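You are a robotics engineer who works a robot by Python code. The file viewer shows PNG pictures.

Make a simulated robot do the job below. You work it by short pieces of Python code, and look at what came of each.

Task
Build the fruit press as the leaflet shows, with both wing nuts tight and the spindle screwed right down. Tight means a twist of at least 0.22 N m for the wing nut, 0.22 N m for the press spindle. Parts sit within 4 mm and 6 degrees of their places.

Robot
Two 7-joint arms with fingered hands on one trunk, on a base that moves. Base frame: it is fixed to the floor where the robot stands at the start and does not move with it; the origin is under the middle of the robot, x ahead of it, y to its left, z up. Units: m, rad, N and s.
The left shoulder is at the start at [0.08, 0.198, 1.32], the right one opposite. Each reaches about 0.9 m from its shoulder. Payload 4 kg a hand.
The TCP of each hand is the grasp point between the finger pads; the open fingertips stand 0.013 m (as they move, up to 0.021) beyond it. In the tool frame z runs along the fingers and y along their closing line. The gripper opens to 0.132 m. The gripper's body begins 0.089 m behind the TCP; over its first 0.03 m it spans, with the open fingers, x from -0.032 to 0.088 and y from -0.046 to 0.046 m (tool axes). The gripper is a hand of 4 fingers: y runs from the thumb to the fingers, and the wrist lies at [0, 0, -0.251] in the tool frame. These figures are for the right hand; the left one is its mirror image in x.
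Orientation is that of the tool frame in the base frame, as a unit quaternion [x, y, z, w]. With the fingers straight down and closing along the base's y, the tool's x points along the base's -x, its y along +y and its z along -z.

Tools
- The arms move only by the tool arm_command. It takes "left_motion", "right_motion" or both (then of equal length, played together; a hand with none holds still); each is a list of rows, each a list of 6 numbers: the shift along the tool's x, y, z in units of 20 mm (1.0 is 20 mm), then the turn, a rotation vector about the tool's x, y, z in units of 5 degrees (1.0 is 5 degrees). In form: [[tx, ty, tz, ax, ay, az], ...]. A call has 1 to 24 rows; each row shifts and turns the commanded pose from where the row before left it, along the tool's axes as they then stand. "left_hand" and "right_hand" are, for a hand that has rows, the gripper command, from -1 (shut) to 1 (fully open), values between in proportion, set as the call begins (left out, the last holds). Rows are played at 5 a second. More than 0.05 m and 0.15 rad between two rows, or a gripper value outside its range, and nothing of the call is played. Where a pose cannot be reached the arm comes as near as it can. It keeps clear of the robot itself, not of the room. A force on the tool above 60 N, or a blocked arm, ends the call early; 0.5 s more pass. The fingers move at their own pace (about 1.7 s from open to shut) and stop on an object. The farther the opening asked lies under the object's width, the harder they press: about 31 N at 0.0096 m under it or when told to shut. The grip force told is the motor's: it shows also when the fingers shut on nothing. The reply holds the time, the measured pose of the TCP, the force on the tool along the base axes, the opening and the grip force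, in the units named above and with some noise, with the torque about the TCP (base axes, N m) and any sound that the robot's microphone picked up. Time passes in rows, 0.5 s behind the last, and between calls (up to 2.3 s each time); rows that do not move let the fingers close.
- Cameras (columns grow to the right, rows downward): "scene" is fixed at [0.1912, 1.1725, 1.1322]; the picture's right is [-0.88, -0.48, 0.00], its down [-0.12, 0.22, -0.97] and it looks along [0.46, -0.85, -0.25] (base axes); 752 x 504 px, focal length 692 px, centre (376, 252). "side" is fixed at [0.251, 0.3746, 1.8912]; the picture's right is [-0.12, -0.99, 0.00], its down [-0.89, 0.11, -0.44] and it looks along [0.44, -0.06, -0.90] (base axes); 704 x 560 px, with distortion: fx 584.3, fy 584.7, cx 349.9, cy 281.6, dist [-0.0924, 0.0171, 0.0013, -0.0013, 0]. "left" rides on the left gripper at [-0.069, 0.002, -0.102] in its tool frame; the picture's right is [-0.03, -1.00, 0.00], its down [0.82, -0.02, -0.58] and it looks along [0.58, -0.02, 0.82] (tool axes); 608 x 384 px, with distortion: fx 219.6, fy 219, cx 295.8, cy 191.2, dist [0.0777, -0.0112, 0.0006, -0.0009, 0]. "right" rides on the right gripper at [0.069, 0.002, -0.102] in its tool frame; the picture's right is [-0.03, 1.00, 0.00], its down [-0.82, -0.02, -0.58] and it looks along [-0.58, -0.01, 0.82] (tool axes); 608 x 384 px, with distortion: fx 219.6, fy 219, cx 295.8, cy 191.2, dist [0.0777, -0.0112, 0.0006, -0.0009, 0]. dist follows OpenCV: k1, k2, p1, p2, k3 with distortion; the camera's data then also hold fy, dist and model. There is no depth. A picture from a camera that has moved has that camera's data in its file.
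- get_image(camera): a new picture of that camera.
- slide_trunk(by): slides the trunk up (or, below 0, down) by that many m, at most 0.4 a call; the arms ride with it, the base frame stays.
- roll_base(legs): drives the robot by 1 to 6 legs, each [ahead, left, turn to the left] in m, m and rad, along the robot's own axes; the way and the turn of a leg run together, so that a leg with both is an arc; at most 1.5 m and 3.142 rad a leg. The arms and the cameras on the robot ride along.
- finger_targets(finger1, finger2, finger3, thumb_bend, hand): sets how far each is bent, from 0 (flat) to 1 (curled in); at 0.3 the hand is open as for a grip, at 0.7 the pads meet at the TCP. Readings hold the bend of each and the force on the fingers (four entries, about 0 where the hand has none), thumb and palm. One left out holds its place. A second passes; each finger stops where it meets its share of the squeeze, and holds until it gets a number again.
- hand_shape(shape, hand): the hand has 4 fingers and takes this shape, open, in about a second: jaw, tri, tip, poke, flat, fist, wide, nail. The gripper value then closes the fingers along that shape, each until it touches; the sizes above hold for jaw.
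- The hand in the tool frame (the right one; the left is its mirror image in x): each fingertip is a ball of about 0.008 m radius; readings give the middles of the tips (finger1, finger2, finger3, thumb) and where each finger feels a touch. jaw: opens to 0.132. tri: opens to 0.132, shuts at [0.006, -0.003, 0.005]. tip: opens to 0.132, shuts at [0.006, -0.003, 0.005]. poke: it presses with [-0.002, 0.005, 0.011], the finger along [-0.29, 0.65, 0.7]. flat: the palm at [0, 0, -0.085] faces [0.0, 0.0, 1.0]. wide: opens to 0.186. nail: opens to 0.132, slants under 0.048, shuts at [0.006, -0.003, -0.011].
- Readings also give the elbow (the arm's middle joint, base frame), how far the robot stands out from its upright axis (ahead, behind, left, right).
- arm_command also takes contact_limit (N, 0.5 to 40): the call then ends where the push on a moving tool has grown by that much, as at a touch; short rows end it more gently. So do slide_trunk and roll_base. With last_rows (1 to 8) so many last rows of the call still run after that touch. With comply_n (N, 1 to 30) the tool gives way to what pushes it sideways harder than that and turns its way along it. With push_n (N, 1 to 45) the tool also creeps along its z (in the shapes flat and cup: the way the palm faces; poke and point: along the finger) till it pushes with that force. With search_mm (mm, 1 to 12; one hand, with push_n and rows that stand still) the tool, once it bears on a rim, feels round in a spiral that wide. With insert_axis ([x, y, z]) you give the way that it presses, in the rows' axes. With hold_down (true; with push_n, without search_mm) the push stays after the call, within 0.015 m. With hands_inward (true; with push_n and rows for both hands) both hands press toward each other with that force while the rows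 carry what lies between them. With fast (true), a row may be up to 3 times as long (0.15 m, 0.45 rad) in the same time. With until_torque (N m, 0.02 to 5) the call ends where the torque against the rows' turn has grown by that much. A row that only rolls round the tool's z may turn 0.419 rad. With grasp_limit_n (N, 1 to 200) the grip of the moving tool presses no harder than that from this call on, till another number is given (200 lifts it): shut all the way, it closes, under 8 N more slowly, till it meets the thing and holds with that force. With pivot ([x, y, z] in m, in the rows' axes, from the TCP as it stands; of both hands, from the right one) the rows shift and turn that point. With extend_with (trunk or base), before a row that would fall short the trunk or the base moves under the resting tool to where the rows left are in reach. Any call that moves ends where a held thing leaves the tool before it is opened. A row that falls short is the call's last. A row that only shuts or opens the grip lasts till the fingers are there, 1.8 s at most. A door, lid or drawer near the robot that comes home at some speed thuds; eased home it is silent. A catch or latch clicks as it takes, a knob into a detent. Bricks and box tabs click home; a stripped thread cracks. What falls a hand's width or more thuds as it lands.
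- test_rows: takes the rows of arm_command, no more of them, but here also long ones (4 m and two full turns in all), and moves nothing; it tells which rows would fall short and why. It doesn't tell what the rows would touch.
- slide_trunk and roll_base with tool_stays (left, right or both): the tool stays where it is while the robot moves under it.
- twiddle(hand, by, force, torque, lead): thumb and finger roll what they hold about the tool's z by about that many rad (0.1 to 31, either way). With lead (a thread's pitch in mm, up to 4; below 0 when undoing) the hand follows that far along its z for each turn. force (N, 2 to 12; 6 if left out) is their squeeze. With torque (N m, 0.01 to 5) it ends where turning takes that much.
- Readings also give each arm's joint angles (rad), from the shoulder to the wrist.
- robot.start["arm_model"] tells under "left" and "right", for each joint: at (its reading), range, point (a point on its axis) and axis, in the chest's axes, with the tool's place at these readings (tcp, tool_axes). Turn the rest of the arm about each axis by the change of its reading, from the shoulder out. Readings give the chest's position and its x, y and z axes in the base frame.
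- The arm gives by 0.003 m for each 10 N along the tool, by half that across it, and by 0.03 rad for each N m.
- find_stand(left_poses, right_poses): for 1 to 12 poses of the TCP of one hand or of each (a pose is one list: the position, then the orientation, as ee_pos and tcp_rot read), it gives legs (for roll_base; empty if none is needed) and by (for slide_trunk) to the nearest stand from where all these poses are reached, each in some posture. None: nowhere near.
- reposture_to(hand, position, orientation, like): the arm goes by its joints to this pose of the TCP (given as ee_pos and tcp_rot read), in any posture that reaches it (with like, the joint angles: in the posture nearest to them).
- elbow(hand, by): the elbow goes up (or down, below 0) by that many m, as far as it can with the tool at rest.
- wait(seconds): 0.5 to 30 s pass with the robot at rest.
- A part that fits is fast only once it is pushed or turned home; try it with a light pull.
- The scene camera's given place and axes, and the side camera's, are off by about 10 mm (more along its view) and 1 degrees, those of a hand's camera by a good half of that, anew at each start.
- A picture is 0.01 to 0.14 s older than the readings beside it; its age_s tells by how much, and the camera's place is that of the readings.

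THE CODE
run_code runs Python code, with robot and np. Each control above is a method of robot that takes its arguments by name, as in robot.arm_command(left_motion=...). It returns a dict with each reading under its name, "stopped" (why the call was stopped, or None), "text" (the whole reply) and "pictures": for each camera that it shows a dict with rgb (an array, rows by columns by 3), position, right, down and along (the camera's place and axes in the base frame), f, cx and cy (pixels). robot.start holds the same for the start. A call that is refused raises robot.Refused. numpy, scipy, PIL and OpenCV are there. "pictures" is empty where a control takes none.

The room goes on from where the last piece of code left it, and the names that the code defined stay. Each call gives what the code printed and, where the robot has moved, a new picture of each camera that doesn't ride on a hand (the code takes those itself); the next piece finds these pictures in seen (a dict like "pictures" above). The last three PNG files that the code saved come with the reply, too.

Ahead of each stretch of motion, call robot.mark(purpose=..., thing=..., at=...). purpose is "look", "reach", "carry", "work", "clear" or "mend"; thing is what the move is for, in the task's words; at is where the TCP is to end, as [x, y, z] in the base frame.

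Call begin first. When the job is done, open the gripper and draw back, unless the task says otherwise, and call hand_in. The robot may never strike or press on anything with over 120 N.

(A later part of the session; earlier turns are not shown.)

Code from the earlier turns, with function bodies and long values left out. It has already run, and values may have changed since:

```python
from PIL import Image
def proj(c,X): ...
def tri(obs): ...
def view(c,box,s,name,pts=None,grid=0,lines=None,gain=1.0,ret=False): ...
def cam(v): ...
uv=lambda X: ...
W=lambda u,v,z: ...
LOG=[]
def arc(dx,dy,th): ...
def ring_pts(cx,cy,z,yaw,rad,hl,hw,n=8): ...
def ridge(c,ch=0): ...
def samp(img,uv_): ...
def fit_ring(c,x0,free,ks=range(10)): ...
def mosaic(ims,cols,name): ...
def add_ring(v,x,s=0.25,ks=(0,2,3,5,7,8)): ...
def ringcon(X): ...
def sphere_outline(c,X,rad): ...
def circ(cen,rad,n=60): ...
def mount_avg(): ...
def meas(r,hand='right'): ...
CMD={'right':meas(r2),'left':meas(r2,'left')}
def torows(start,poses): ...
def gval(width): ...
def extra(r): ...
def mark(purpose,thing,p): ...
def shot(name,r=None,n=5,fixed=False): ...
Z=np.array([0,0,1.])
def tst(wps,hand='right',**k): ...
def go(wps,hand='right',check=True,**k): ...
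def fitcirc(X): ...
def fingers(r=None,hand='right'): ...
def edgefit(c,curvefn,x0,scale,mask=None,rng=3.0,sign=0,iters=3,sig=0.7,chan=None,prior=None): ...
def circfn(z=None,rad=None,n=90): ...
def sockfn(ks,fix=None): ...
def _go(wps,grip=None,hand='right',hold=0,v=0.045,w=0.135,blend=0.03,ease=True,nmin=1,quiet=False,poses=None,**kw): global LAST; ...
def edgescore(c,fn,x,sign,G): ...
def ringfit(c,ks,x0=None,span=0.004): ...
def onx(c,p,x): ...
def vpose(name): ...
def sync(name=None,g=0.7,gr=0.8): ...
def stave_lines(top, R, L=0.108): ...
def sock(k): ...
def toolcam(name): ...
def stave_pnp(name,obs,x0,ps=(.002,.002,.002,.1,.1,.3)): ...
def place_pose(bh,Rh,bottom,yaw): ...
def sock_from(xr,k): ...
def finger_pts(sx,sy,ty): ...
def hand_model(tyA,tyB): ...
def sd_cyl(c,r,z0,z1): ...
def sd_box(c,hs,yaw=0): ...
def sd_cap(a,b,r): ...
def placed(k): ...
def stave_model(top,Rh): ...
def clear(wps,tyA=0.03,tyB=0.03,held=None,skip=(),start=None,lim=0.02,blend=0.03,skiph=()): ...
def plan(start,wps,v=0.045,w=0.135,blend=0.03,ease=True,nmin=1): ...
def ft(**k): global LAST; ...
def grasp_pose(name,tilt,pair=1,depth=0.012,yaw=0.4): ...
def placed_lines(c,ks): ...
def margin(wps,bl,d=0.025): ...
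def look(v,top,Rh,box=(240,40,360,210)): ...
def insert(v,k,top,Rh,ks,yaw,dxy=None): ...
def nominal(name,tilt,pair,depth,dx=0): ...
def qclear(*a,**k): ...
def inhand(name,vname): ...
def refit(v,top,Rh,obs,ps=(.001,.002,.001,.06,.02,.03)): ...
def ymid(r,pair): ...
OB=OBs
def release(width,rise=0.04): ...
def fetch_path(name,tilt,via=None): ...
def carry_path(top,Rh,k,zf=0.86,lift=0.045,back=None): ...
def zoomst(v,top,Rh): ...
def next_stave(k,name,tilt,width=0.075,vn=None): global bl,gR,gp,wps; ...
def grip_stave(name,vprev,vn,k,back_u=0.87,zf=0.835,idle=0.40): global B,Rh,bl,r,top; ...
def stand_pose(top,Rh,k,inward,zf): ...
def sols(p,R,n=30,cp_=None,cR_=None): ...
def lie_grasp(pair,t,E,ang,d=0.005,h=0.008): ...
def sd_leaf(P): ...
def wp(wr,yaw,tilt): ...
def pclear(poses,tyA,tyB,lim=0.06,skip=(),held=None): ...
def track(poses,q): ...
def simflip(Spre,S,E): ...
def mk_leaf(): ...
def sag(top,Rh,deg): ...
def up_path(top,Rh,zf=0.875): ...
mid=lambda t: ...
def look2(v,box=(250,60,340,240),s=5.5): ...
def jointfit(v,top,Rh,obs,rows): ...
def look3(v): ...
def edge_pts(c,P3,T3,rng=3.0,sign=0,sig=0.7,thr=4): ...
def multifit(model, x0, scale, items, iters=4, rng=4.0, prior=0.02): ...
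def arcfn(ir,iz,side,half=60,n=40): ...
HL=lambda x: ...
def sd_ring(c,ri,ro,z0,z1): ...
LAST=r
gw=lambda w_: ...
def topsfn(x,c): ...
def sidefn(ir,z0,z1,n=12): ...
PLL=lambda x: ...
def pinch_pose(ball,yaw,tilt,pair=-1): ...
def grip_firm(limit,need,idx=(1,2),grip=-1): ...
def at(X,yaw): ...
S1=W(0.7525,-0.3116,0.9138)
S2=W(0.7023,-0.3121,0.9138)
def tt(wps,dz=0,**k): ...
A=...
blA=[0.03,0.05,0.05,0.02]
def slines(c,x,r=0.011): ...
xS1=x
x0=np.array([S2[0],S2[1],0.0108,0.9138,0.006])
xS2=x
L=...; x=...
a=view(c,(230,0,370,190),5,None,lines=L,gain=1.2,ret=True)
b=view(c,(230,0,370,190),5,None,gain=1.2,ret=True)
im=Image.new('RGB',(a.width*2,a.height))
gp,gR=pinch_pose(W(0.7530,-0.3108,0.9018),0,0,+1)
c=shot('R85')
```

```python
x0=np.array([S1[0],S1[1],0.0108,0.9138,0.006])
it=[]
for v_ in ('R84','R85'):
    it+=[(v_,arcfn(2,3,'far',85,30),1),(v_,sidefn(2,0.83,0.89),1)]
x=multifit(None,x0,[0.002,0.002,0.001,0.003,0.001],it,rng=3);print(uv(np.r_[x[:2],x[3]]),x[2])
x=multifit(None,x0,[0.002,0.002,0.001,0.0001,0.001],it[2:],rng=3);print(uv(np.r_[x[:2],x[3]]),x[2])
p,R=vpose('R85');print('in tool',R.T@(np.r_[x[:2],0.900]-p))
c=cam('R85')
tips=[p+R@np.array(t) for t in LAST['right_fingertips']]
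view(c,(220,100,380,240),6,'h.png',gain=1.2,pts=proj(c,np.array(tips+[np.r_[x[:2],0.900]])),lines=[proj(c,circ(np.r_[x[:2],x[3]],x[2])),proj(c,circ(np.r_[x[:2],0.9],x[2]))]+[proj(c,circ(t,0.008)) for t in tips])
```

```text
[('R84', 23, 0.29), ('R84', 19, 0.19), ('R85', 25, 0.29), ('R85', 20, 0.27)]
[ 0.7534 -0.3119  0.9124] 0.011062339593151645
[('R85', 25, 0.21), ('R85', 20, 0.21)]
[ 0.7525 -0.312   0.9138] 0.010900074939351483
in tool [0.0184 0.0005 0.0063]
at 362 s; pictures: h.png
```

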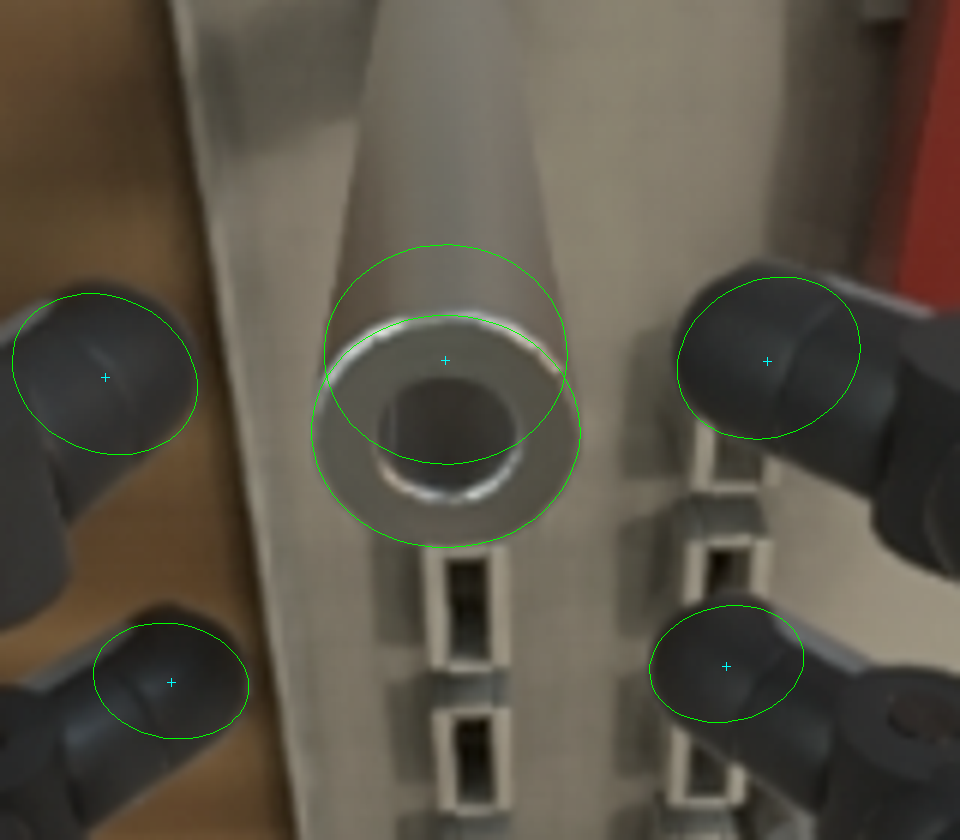

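```python
r=grip_firm(20,10,idx=(0,4))
c=shot('R86')
view(c,(220,60,380,240),5,'h.png',gain=1.2)
```

```text
t 364.6 stop None uvz [ 0.7706 -0.3116  0.9049] F [0.3, -0.3, -0.1] T [0.03, -0.03, -0.01] w 0.0132 g 8.6 q [1.155, -0.391, 1.3, 1.025, 0.998, -2.513, -0.902]
  bend [0.66, 0.71, 0.71, 0.63] forces [7.6, 0.0, 0.1, 0.0, 7.3, 0.0] tips [[0.0176, 0.0142, 0.005], [-0.0181, 0.0046, 0.004], [-0.018, -0.0062, 0.004], [0.018, -0.0177, 0.0045]] touch [[0.0169, 0.0086, 0.006], None, None, [0.0173, -0.0126, 0.0059]]
at 365 s; pictures: scene, side, h.png
```

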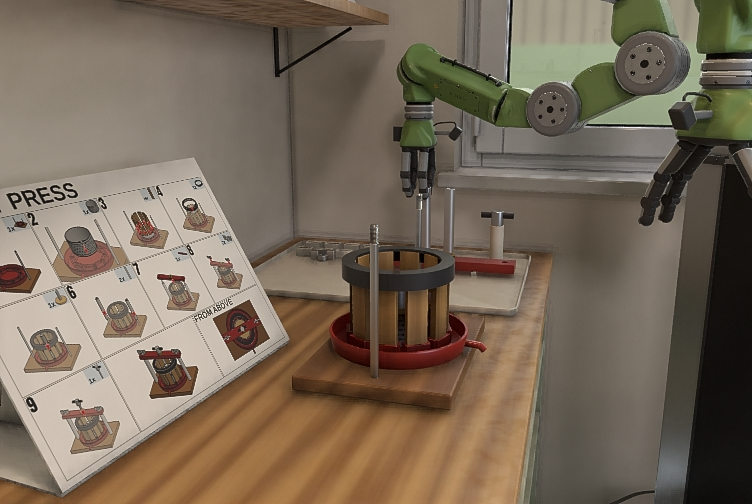

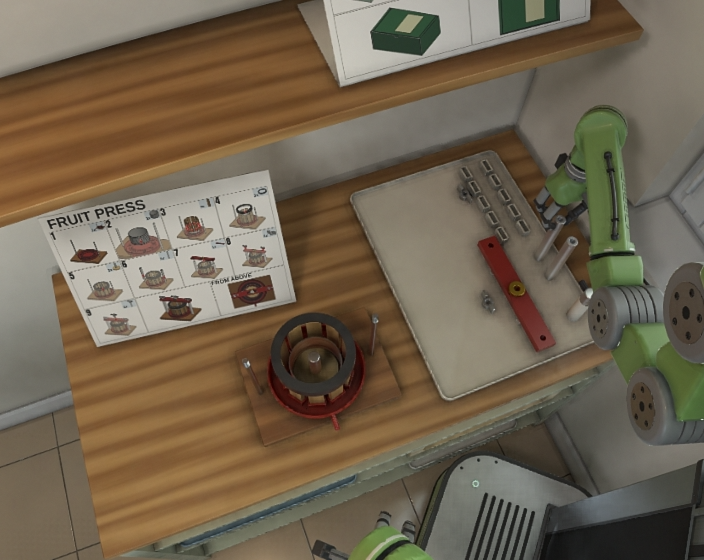

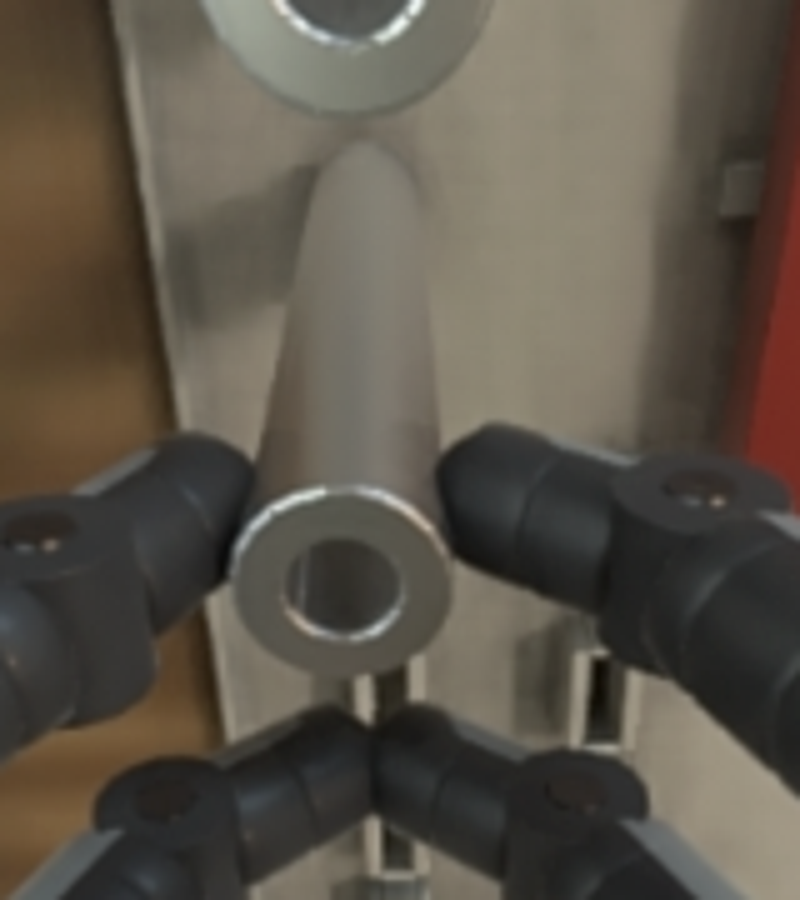

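```python
mark('carry','sleeve',W(0.6919,0.3491,0.922))
p0,R0=CMD['right']
r=go([(p0+0.045*Z,R0)],v=0.025,hold=2);fingers()
c=shot('R87',fixed=True)
view(c,(220,60,380,240),5,'h.png',gain=1.2)
```

```text
t 366.3 stop stopped in row 7 (right hand): the held thing left the tool; the commanded pose is now the measured one uvz [ 0.7701 -0.3123  0.949 ] F [-0.2, -0.1, -0.3] T [0.01, 0.01, -0.03] w 0.0 g 0.2 q [1.157, -0.422, 1.487, 0.923, 1.101, -2.639, -0.799]
  err mm [0. 0. 0.] deg [0. 0. 0.] {'right_mean force': [-0.12, 0.39, 0.4], "right joints allow a turn about the tool's z of": [3.84, -2.269]}
  bend [0.71, 0.71, 0.71, 0.68] forces [0.1, 0.1, 0.0, 0.0, 0.1, 0.1] tips [[0.0182, 0.0059, 0.0041], [-0.0183, 0.0062, 0.0059], [-0.0184, -0.0061, 0.0063], [0.0176, -0.0115, 0.0048]] touch None
at 366 s; pictures: scene, side, h.png
```

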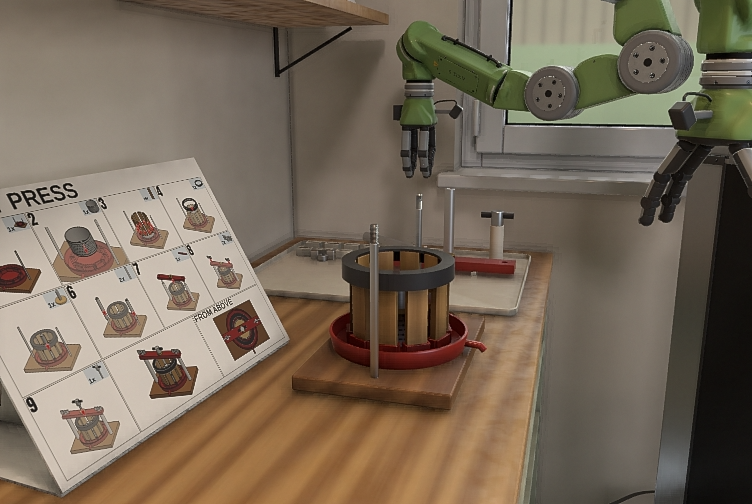

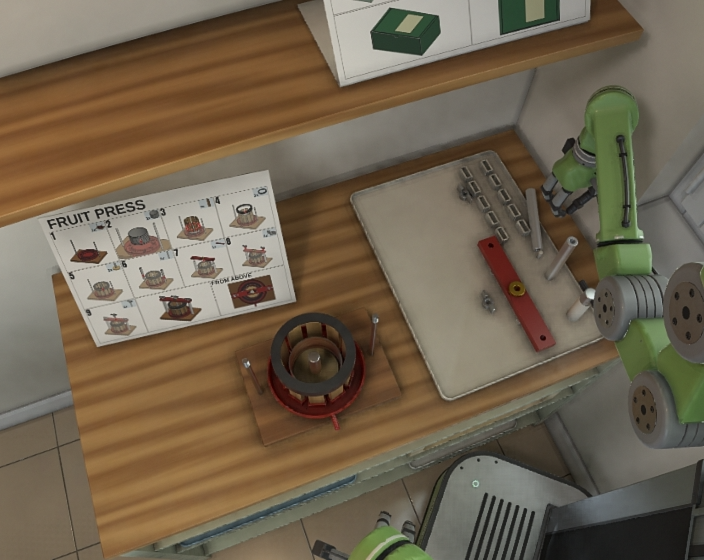

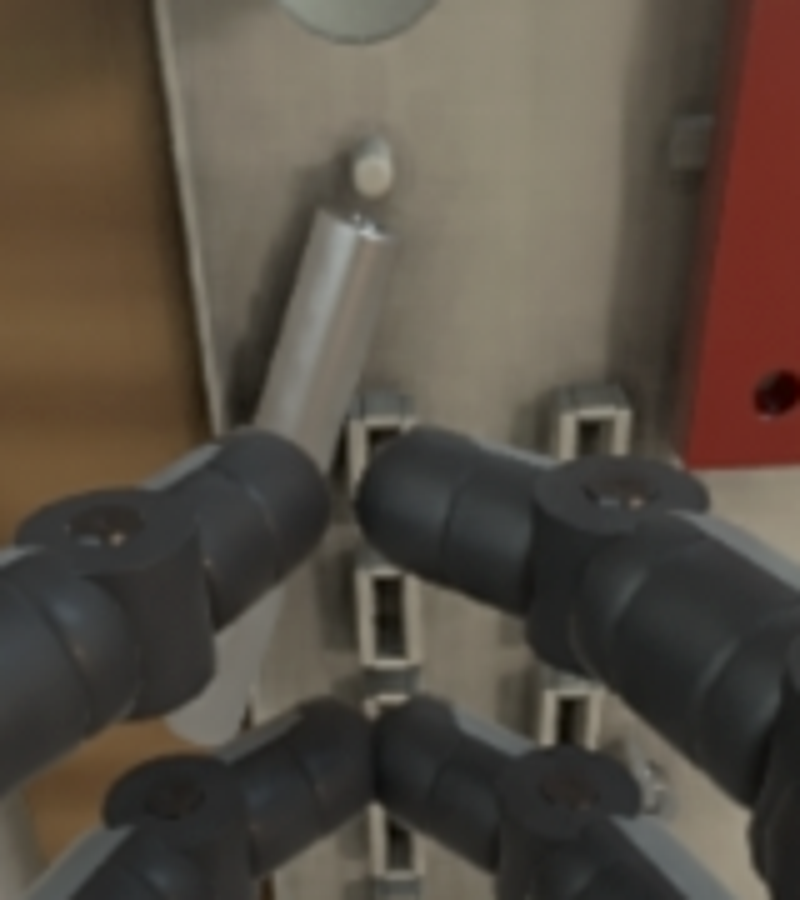

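```python
print(LAST['text'])
c=cam('R87')
view(c,(0,0,608,384),2,'h.png',gain=1.2)
view(cam('R87D'),(460,140,620,320),6,'d.png',gain=1.2)
view(cam('R87S'),(280,170,540,300),5,'s.png',gain=1.2)
```

```text
t: 366.3
left_ee_pos: [0.234, 0.3244, 0.9771]
left_tcp_rot: [-0.502, 0.865, 0.0, 0.0]
left_force: [1.1, 0.0, -1.9]
left_mean force: [0.06, -0.02, 0.22]
left_wrist_torque: [-0.01, 0.01, -0.02]
left_width: 0.1319
left_finger_force: 0.0
left_shape: jaw
left_bend: [0.3, 0.3, 0.3, 0.3]
left_finger forces: [0.0, 0.0, 0.0, 0.0, 0.0, 0.0]
left_fingertips: [[-0.0188, 0.0744, 0.0053], [0.0185, 0.0745, 0.004], [0.0177, -0.0738, 0.0055], [-0.0182, -0.0735, 0.0051]]
left_joint angles: [-0.054, -1.084, 1.679, 1.463, 1.854, 2.854, -2.806]
left_elbow: [0.079, 0.0849, 1.1135]
right_ee_pos: [0.8205, -0.1318, 0.949]
right_tcp_rot: [-0.11, 0.994, 0.002, -0.001]
right_force: [-0.2, -0.1, -0.3]
right_mean force: [-0.12, 0.39, 0.4]
right_wrist_torque: [0.01, 0.01, -0.03]
right_width: 0.0
right_finger_force: 0.2
right_shape: wide
right_bend: [0.71, 0.71, 0.71, 0.68]
right_finger forces: [0.1, 0.1, 0.0, 0.0, 0.1, 0.1]
right_fingertips: [[0.0182, 0.0059, 0.0041], [-0.0183, 0.0062, 0.0059], [-0.0184, -0.0061, 0.0063], [0.0176, -0.0115, 0.0048]]
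right_joint angles: [1.157, -0.422, 1.487, 0.923, 1.101, -2.639, -0.799]
right_elbow: [0.5276, -0.1009, 1.1087]
right joints allow a turn about the tool's z of: [3.84, -2.269]
trunk travel left (down, up): [-0.723, 0.117]
robot x, y, heading: [0.2229, -0.0629, 1.053]
stands out: [0.437, 0.275, 0.275, 0.607]
chest position: [0.2235, -0.0612, 1.3124]
chest axes: [[0.4965, 0.868, -0.0007], [-0.868, 0.4965, 0.0008], [0.0011, 0.0002, 1.0]]
stopped in row 7 (right hand): the held thing left the tool; the commanded pose is now the measured one
at 366 s; pictures: h.png, d.png, s.png
```

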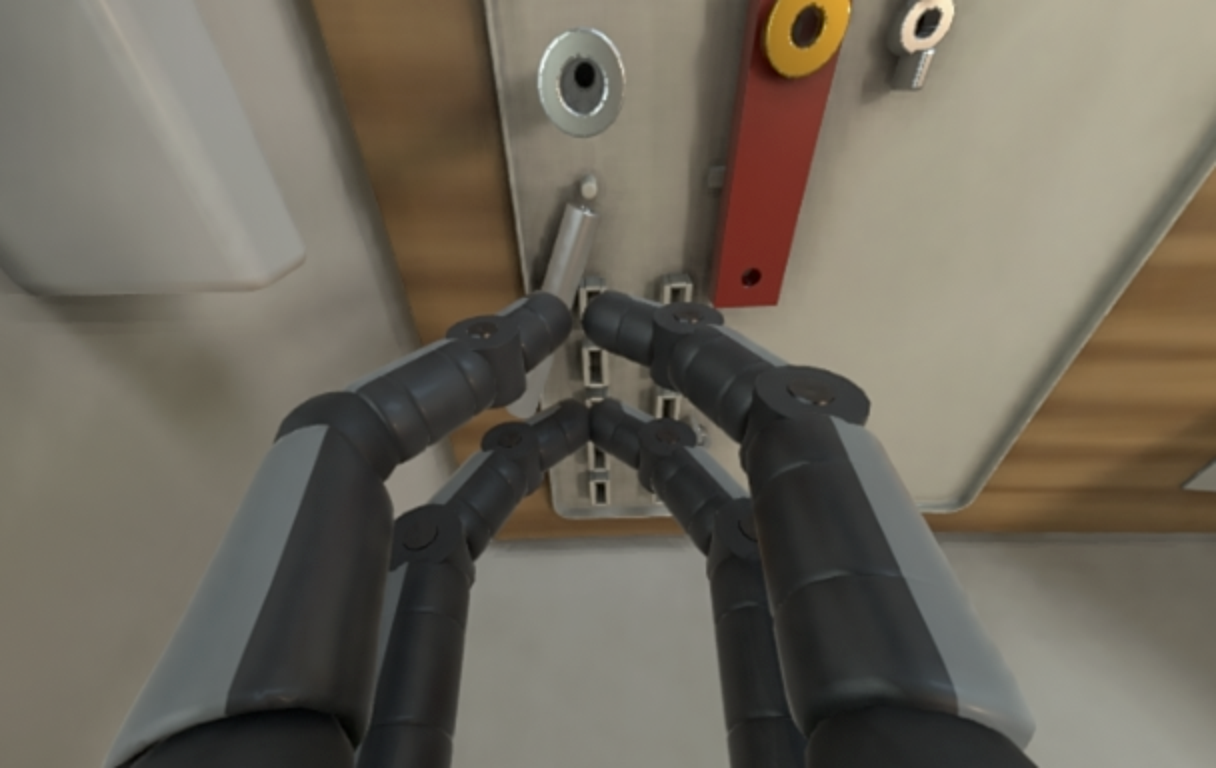

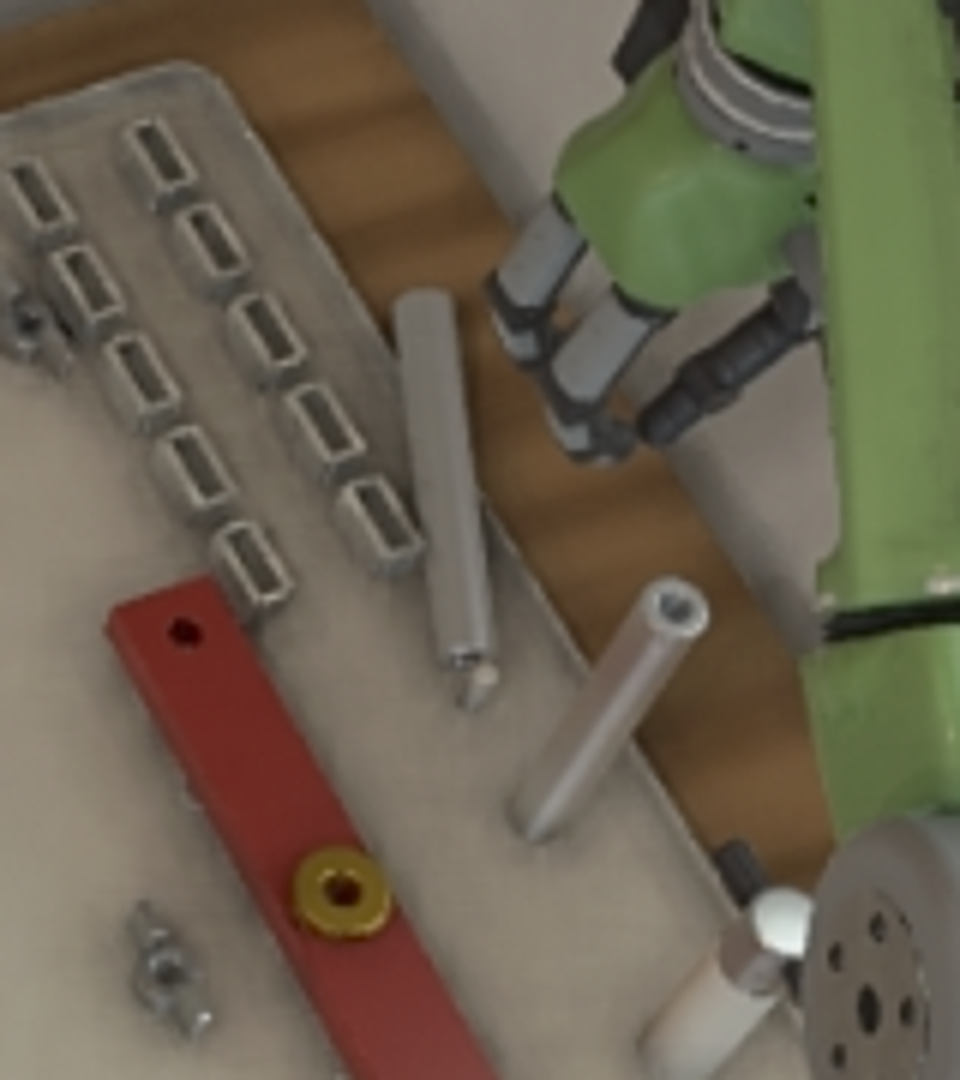

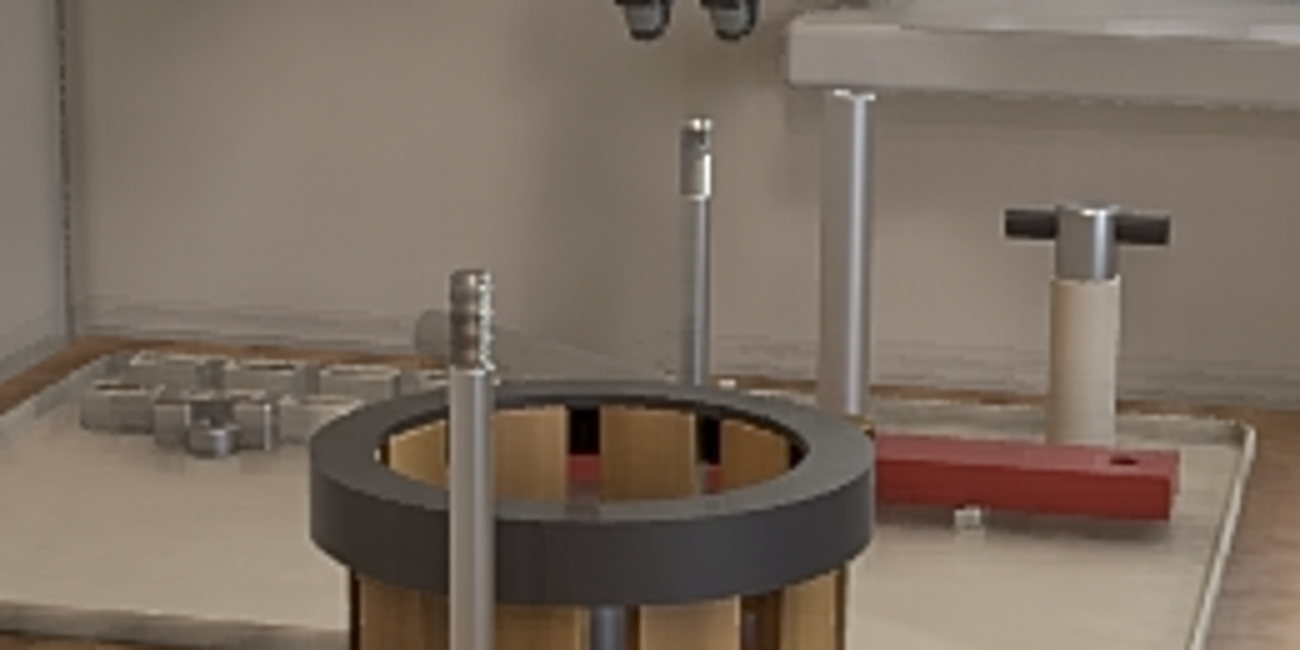

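```python
c=shot('R88',fixed=True)
view(c,(200,60,400,260),5,'h.png',gain=1.2)
view(cam('R88D'),(460,140,620,320),6,'d.png',gain=1.2,grid=20)
view(cam('R88S'),(320,200,480,280),8,'s.png',gain=1.2,grid=20)
```

```text
at 366 s; pictures: h.png, d.png, s.png
```

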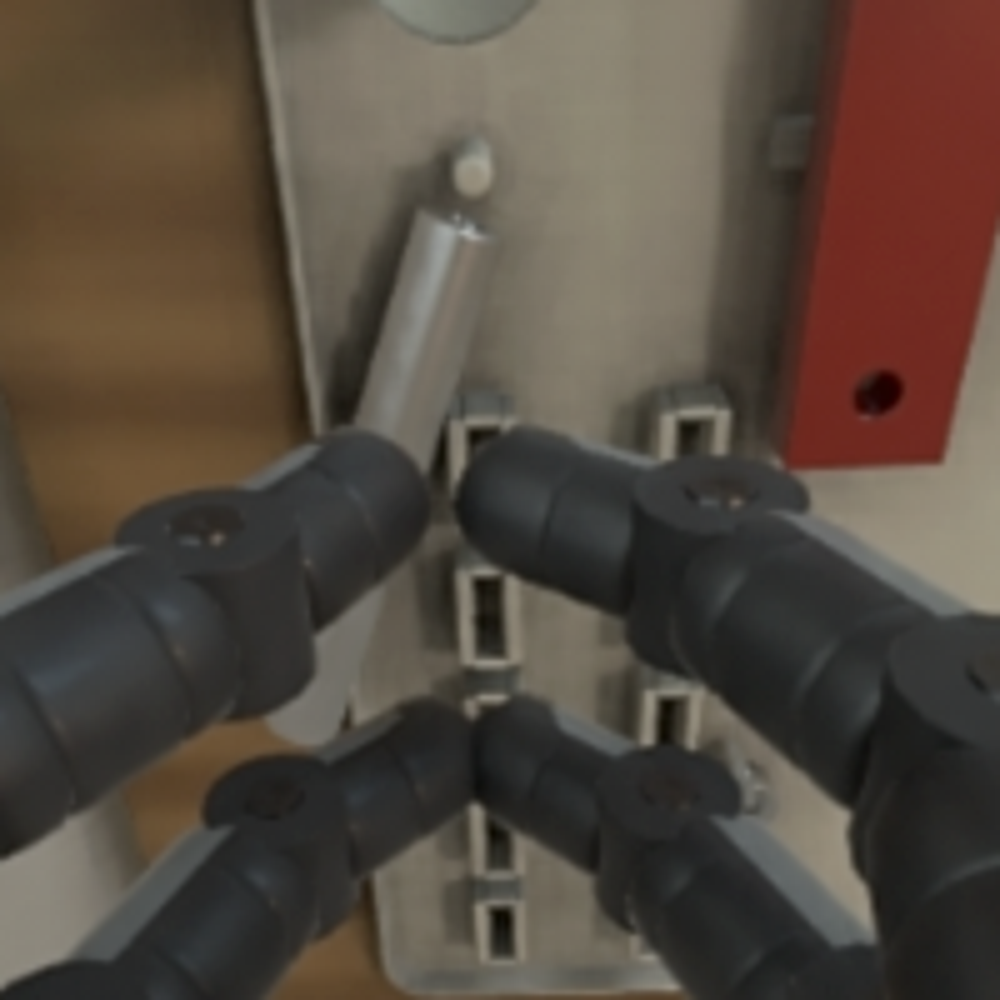

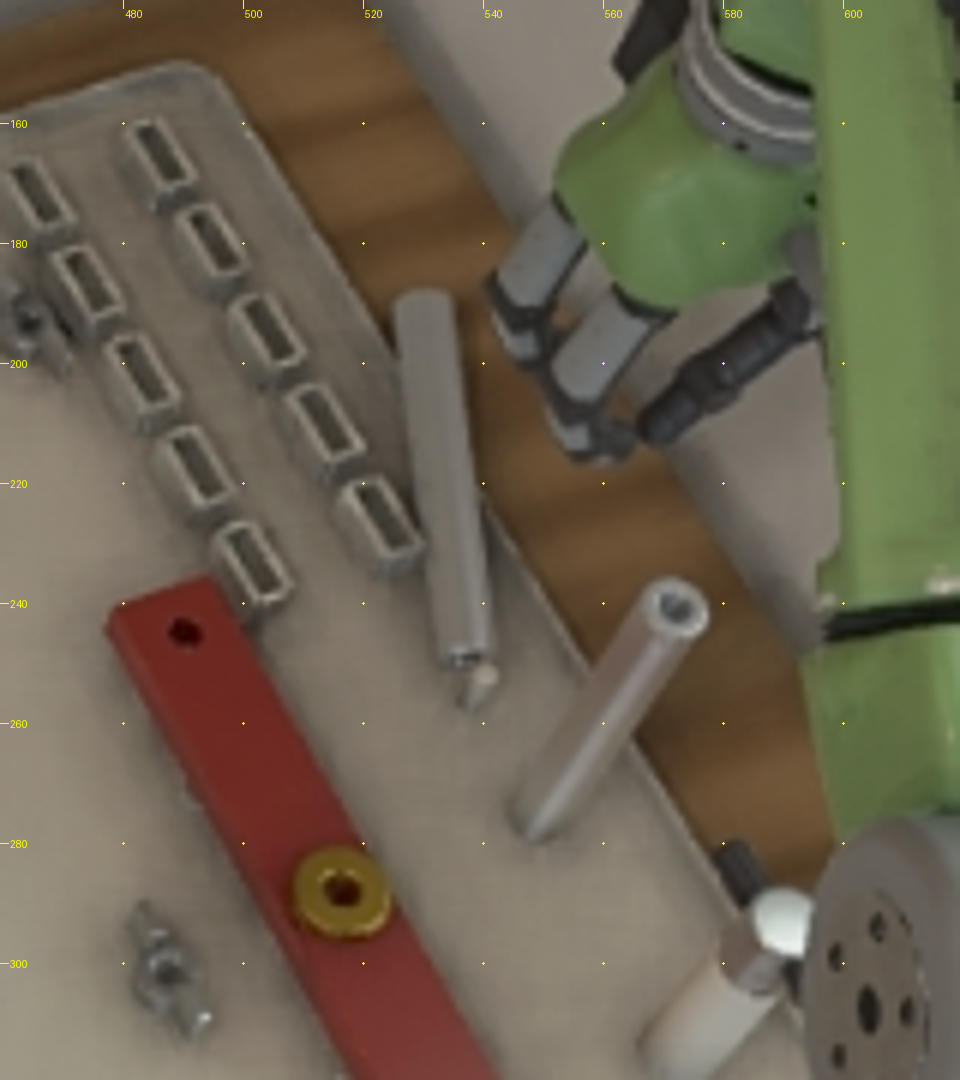

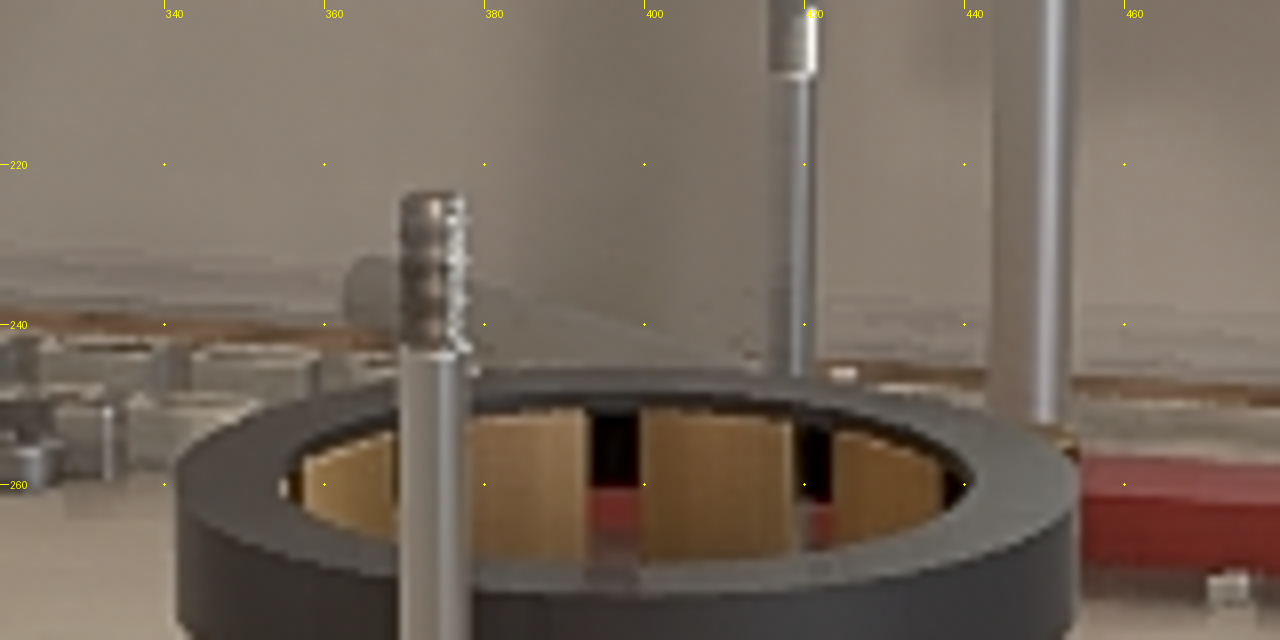

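```python
r=robot.wait(seconds=0.5);LAST=r;LOG.append(r);print(r.get('stopped'),[l for l in r['text'].split('\n') if 'sound' in l.lower() or 'hear' in l.lower()])
c=shot('R89',fixed=True)
view(c,(200,60,400,260),5,'h.png',gain=1.2,grid=20)
view(cam('R89D'),(490,170,590,290),8,'d.png',gain=1.2,grid=10)
view(cam('R89S'),(320,200,480,280),8,'s.png',gain=1.2,grid=20)
```

```text
None []
at 367 s; pictures: scene, side, h.png, d.png, s.png
```

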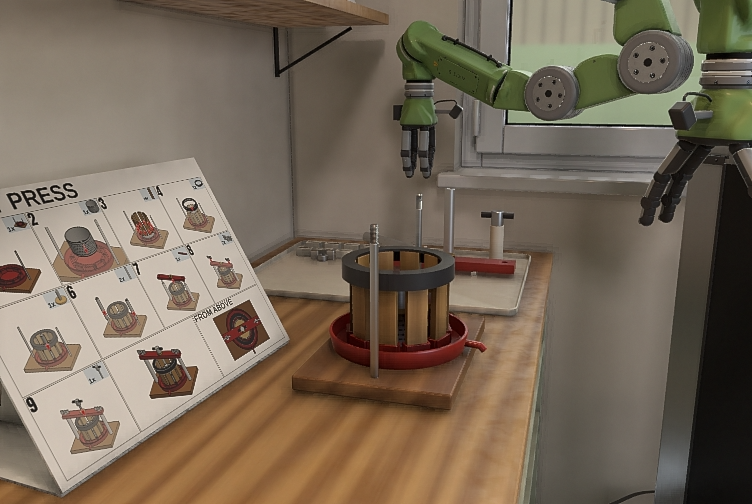

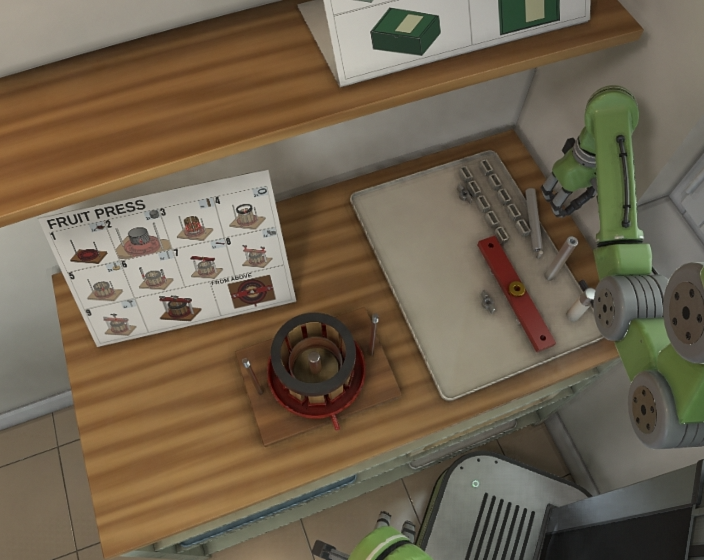

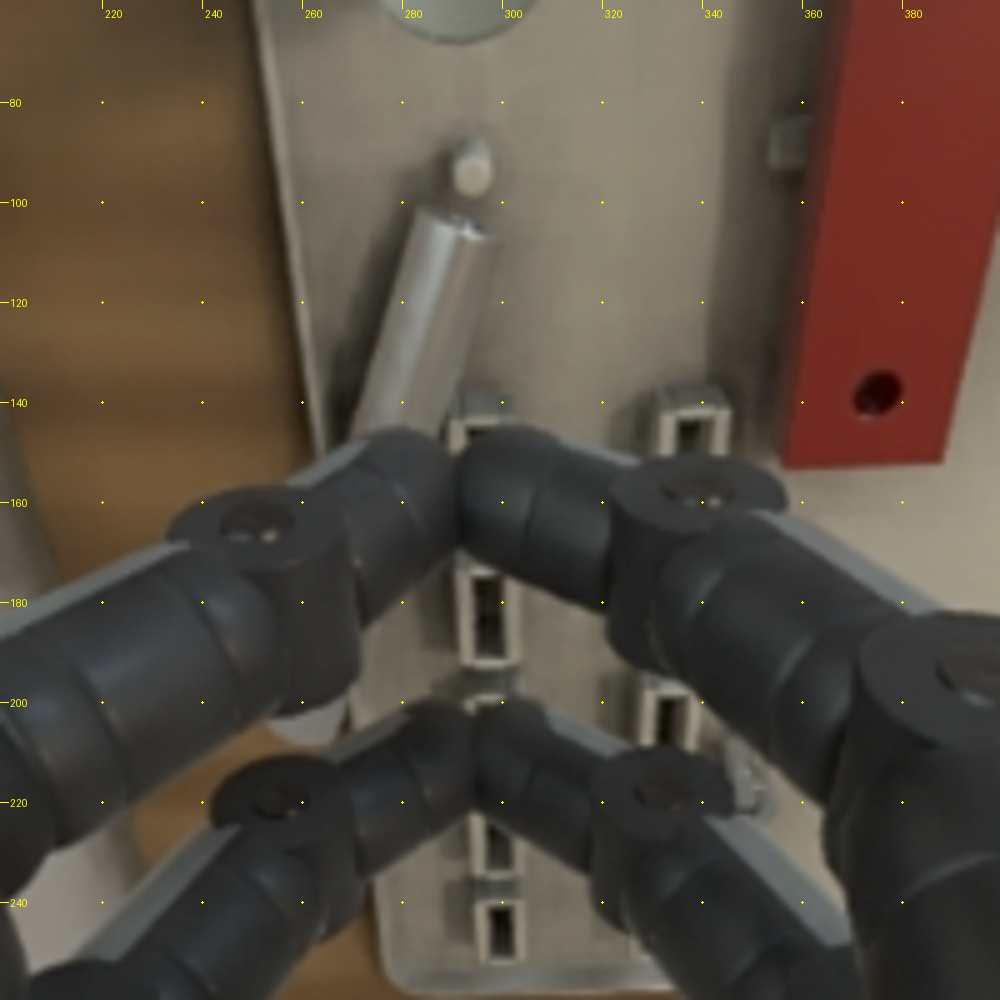

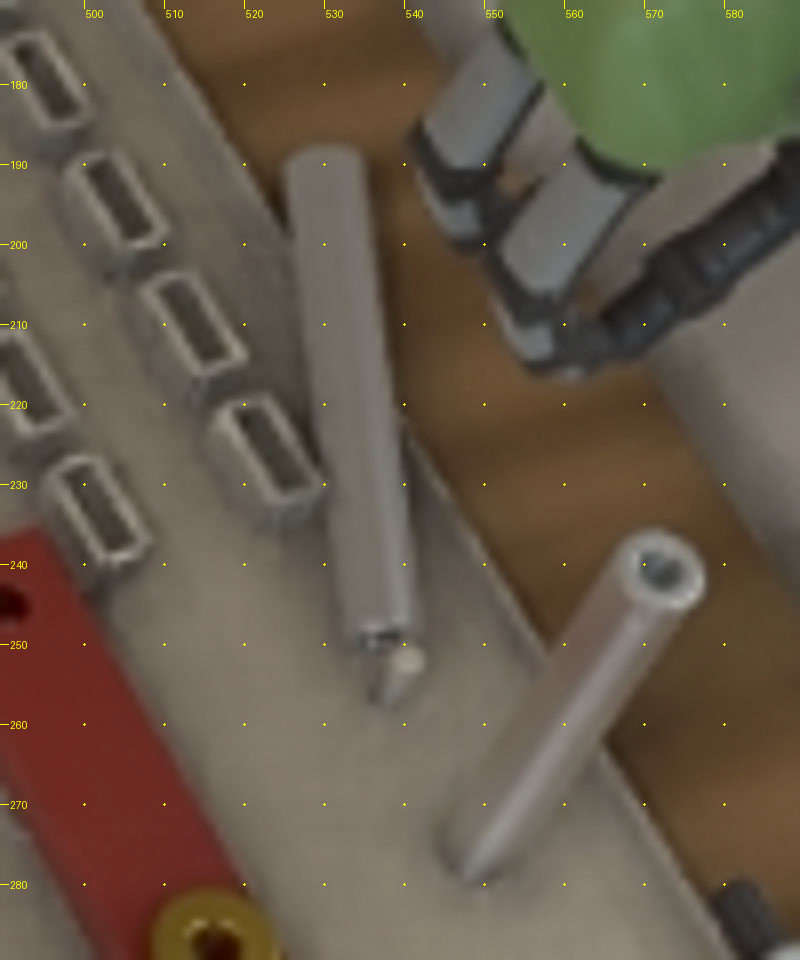

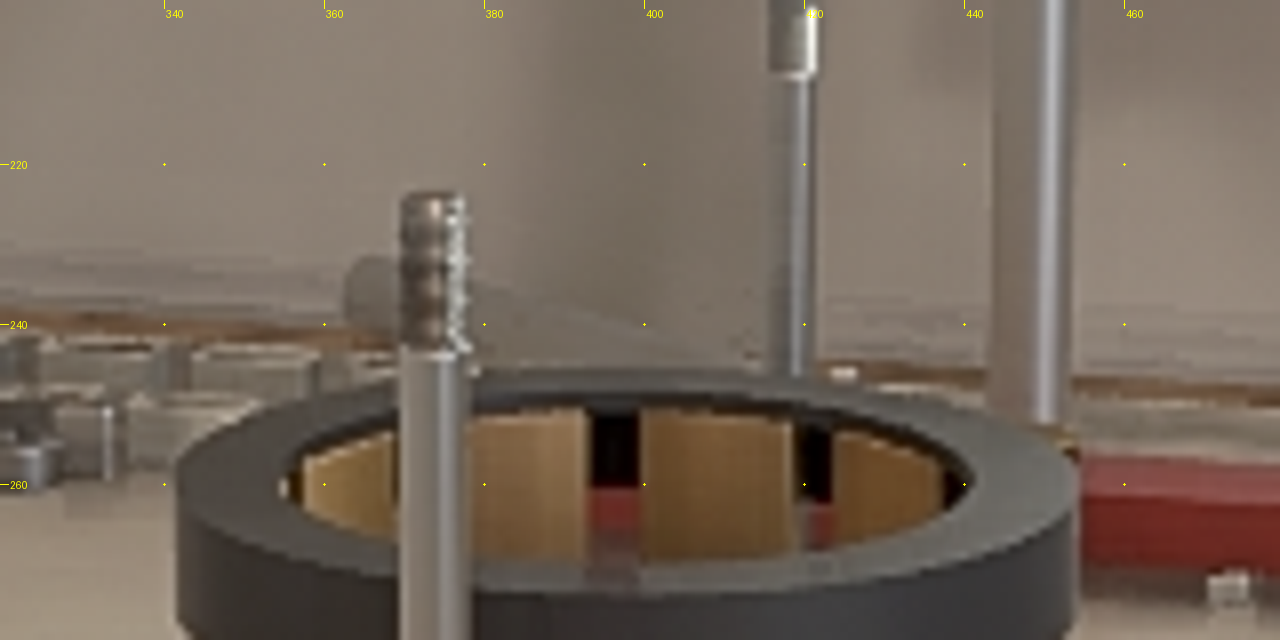

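```python
N_=tri([(cam('R88'),(290.2,104.0)),(cam('R89D'),(537,248.8))]) 
F_=tri([(cam('R88'),(261.2,204.5)),(cam('R89D'),(530.2,190.2)),(cam('R89S'),(364,236))])
print(N_,F_)
```

```text
(array([ 0.8178, -0.1365,  0.7707]), [array([0.3, 1.1]), array([0.4, 0.4])]) (array([ 0.9635, -0.1555,  0.7886]), [array([-0.5, -0.2]), array([-0.6, -0.4]), array([ 0.5, -0. ])])
at 367 s; pictures: none, as the robot has not moved
```

```python
def cyl_sil(A_,B_,r,c,t0=0.05,t1=0.95,n=20):
    ax=(B_-A_)/np.linalg.norm(B_-A_);d=c['position']-A_;d=d-ax*(d@ax);L=np.linalg.norm(d);e1=d/L;e2=np.cross(ax,e1);al=np.arccos(r/L)
    t=np.linspace(t0,t1,n)[:,None]
    return np.concatenate([A_+(B_-A_)*t+r*(np.cos(al)*e1+s*np.sin(al)*e2) for s in (1,-1)]),np.tile(ax,(2*n,1))
def ring3(cen,ax,r,n=40):
    ax=ax/np.linalg.norm(ax);e1=np.cross(ax,[0.3,0.5,0.81]);e1/=np.linalg.norm(e1);e2=np.cross(ax,e1);t=np.linspace(0,2*np.pi,n)[:,None]
    return cen+r*(np.cos(t)*e1+np.sin(t)*e2)
def cyl_lines(c,A_,B_,r):
    P,_=cyl_sil(A_,B_,r,c,0,1,10);return [proj(c,P[:10]),proj(c,P[10:]),proj(c,ring3(A_,B_-A_,r)),proj(c,ring3(B_,B_-A_,r))]
N0=N_[0].copy();F0=F_[0].copy();print(uv(N0),uv(F0),np.linalg.norm(F0-N0))
def silfn(t0,t1,r=0.0109,n=20):
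    def mk(x,c): return lambda y:cyl_sil(y[:3],y[3:6],r,c,t0,t1,n)
    return mk
x=multifit(None,np.r_[N0,F0],[0.002]*6,[('R88',silfn(0.02,0.3),1),('R88',silfn(0.8,0.98,n=8),1),('R89D',silfn(0.05,0.95),1),('R89S',silfn(0.5,0.85),0.5)],rng=2.5,prior=0.3)
N1,F1=x[:3],x[3:];print(uv(N1),uv(F1),np.linalg.norm(F1-N1))
ims=[view(cam('R88'),(230,70,330,220),5,None,lines=cyl_lines(cam('R88'),N1,F1,0.0109),gain=1.2,ret=True),view(cam('R89D'),(505,175,565,265),8,None,lines=cyl_lines(cam('R89D'),N1,F1,0.0109),gain=1.2,ret=True),view(cam('R89S'),(350,215,440,275),6,None,lines=cyl_lines(cam('R89S'),N1,F1,0.0109),gain=1.2,ret=True)]
im=Image.new('RGB',(sum(i.width for i in ims),max(i.height for i in ims)));o=0
for i in ims: im.paste(i,(o,0));o+=i.width
im.save('h.png')
for n,f in OB.items():
    P=np.array([uv(N1+(F1-N1)*t) for t in np.linspace(0,1,30)]);d=f(P)-0.0109
    if d.min()<0.06: print(n,round(d.min()*1000,1),round(d.argmin()/29,2))
```

```text
[ 0.7664 -0.3163  0.7707] [ 0.9042 -0.3674  0.7886] 0.14801369328845557
[('R88', 33, 0.21), ('R88', 7, 0.51), ('R89D', 39, 0.29), ('R89S', 27, 0.54)]
[ 0.7666 -0.3154  0.7731] [ 0.9038 -0.3679  0.7903] 0.1479534362746717
sleeve1 -7.0 0.0
sleeve2 42.7 0.0
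table 2.2 0.0
hB5 -0.1 0.28
hB4 16.3 0.55
hB3 32.7 0.86
hB2 52.3 1.0
trayF -2.8 0.0
at 367 s; pictures: h.png
```

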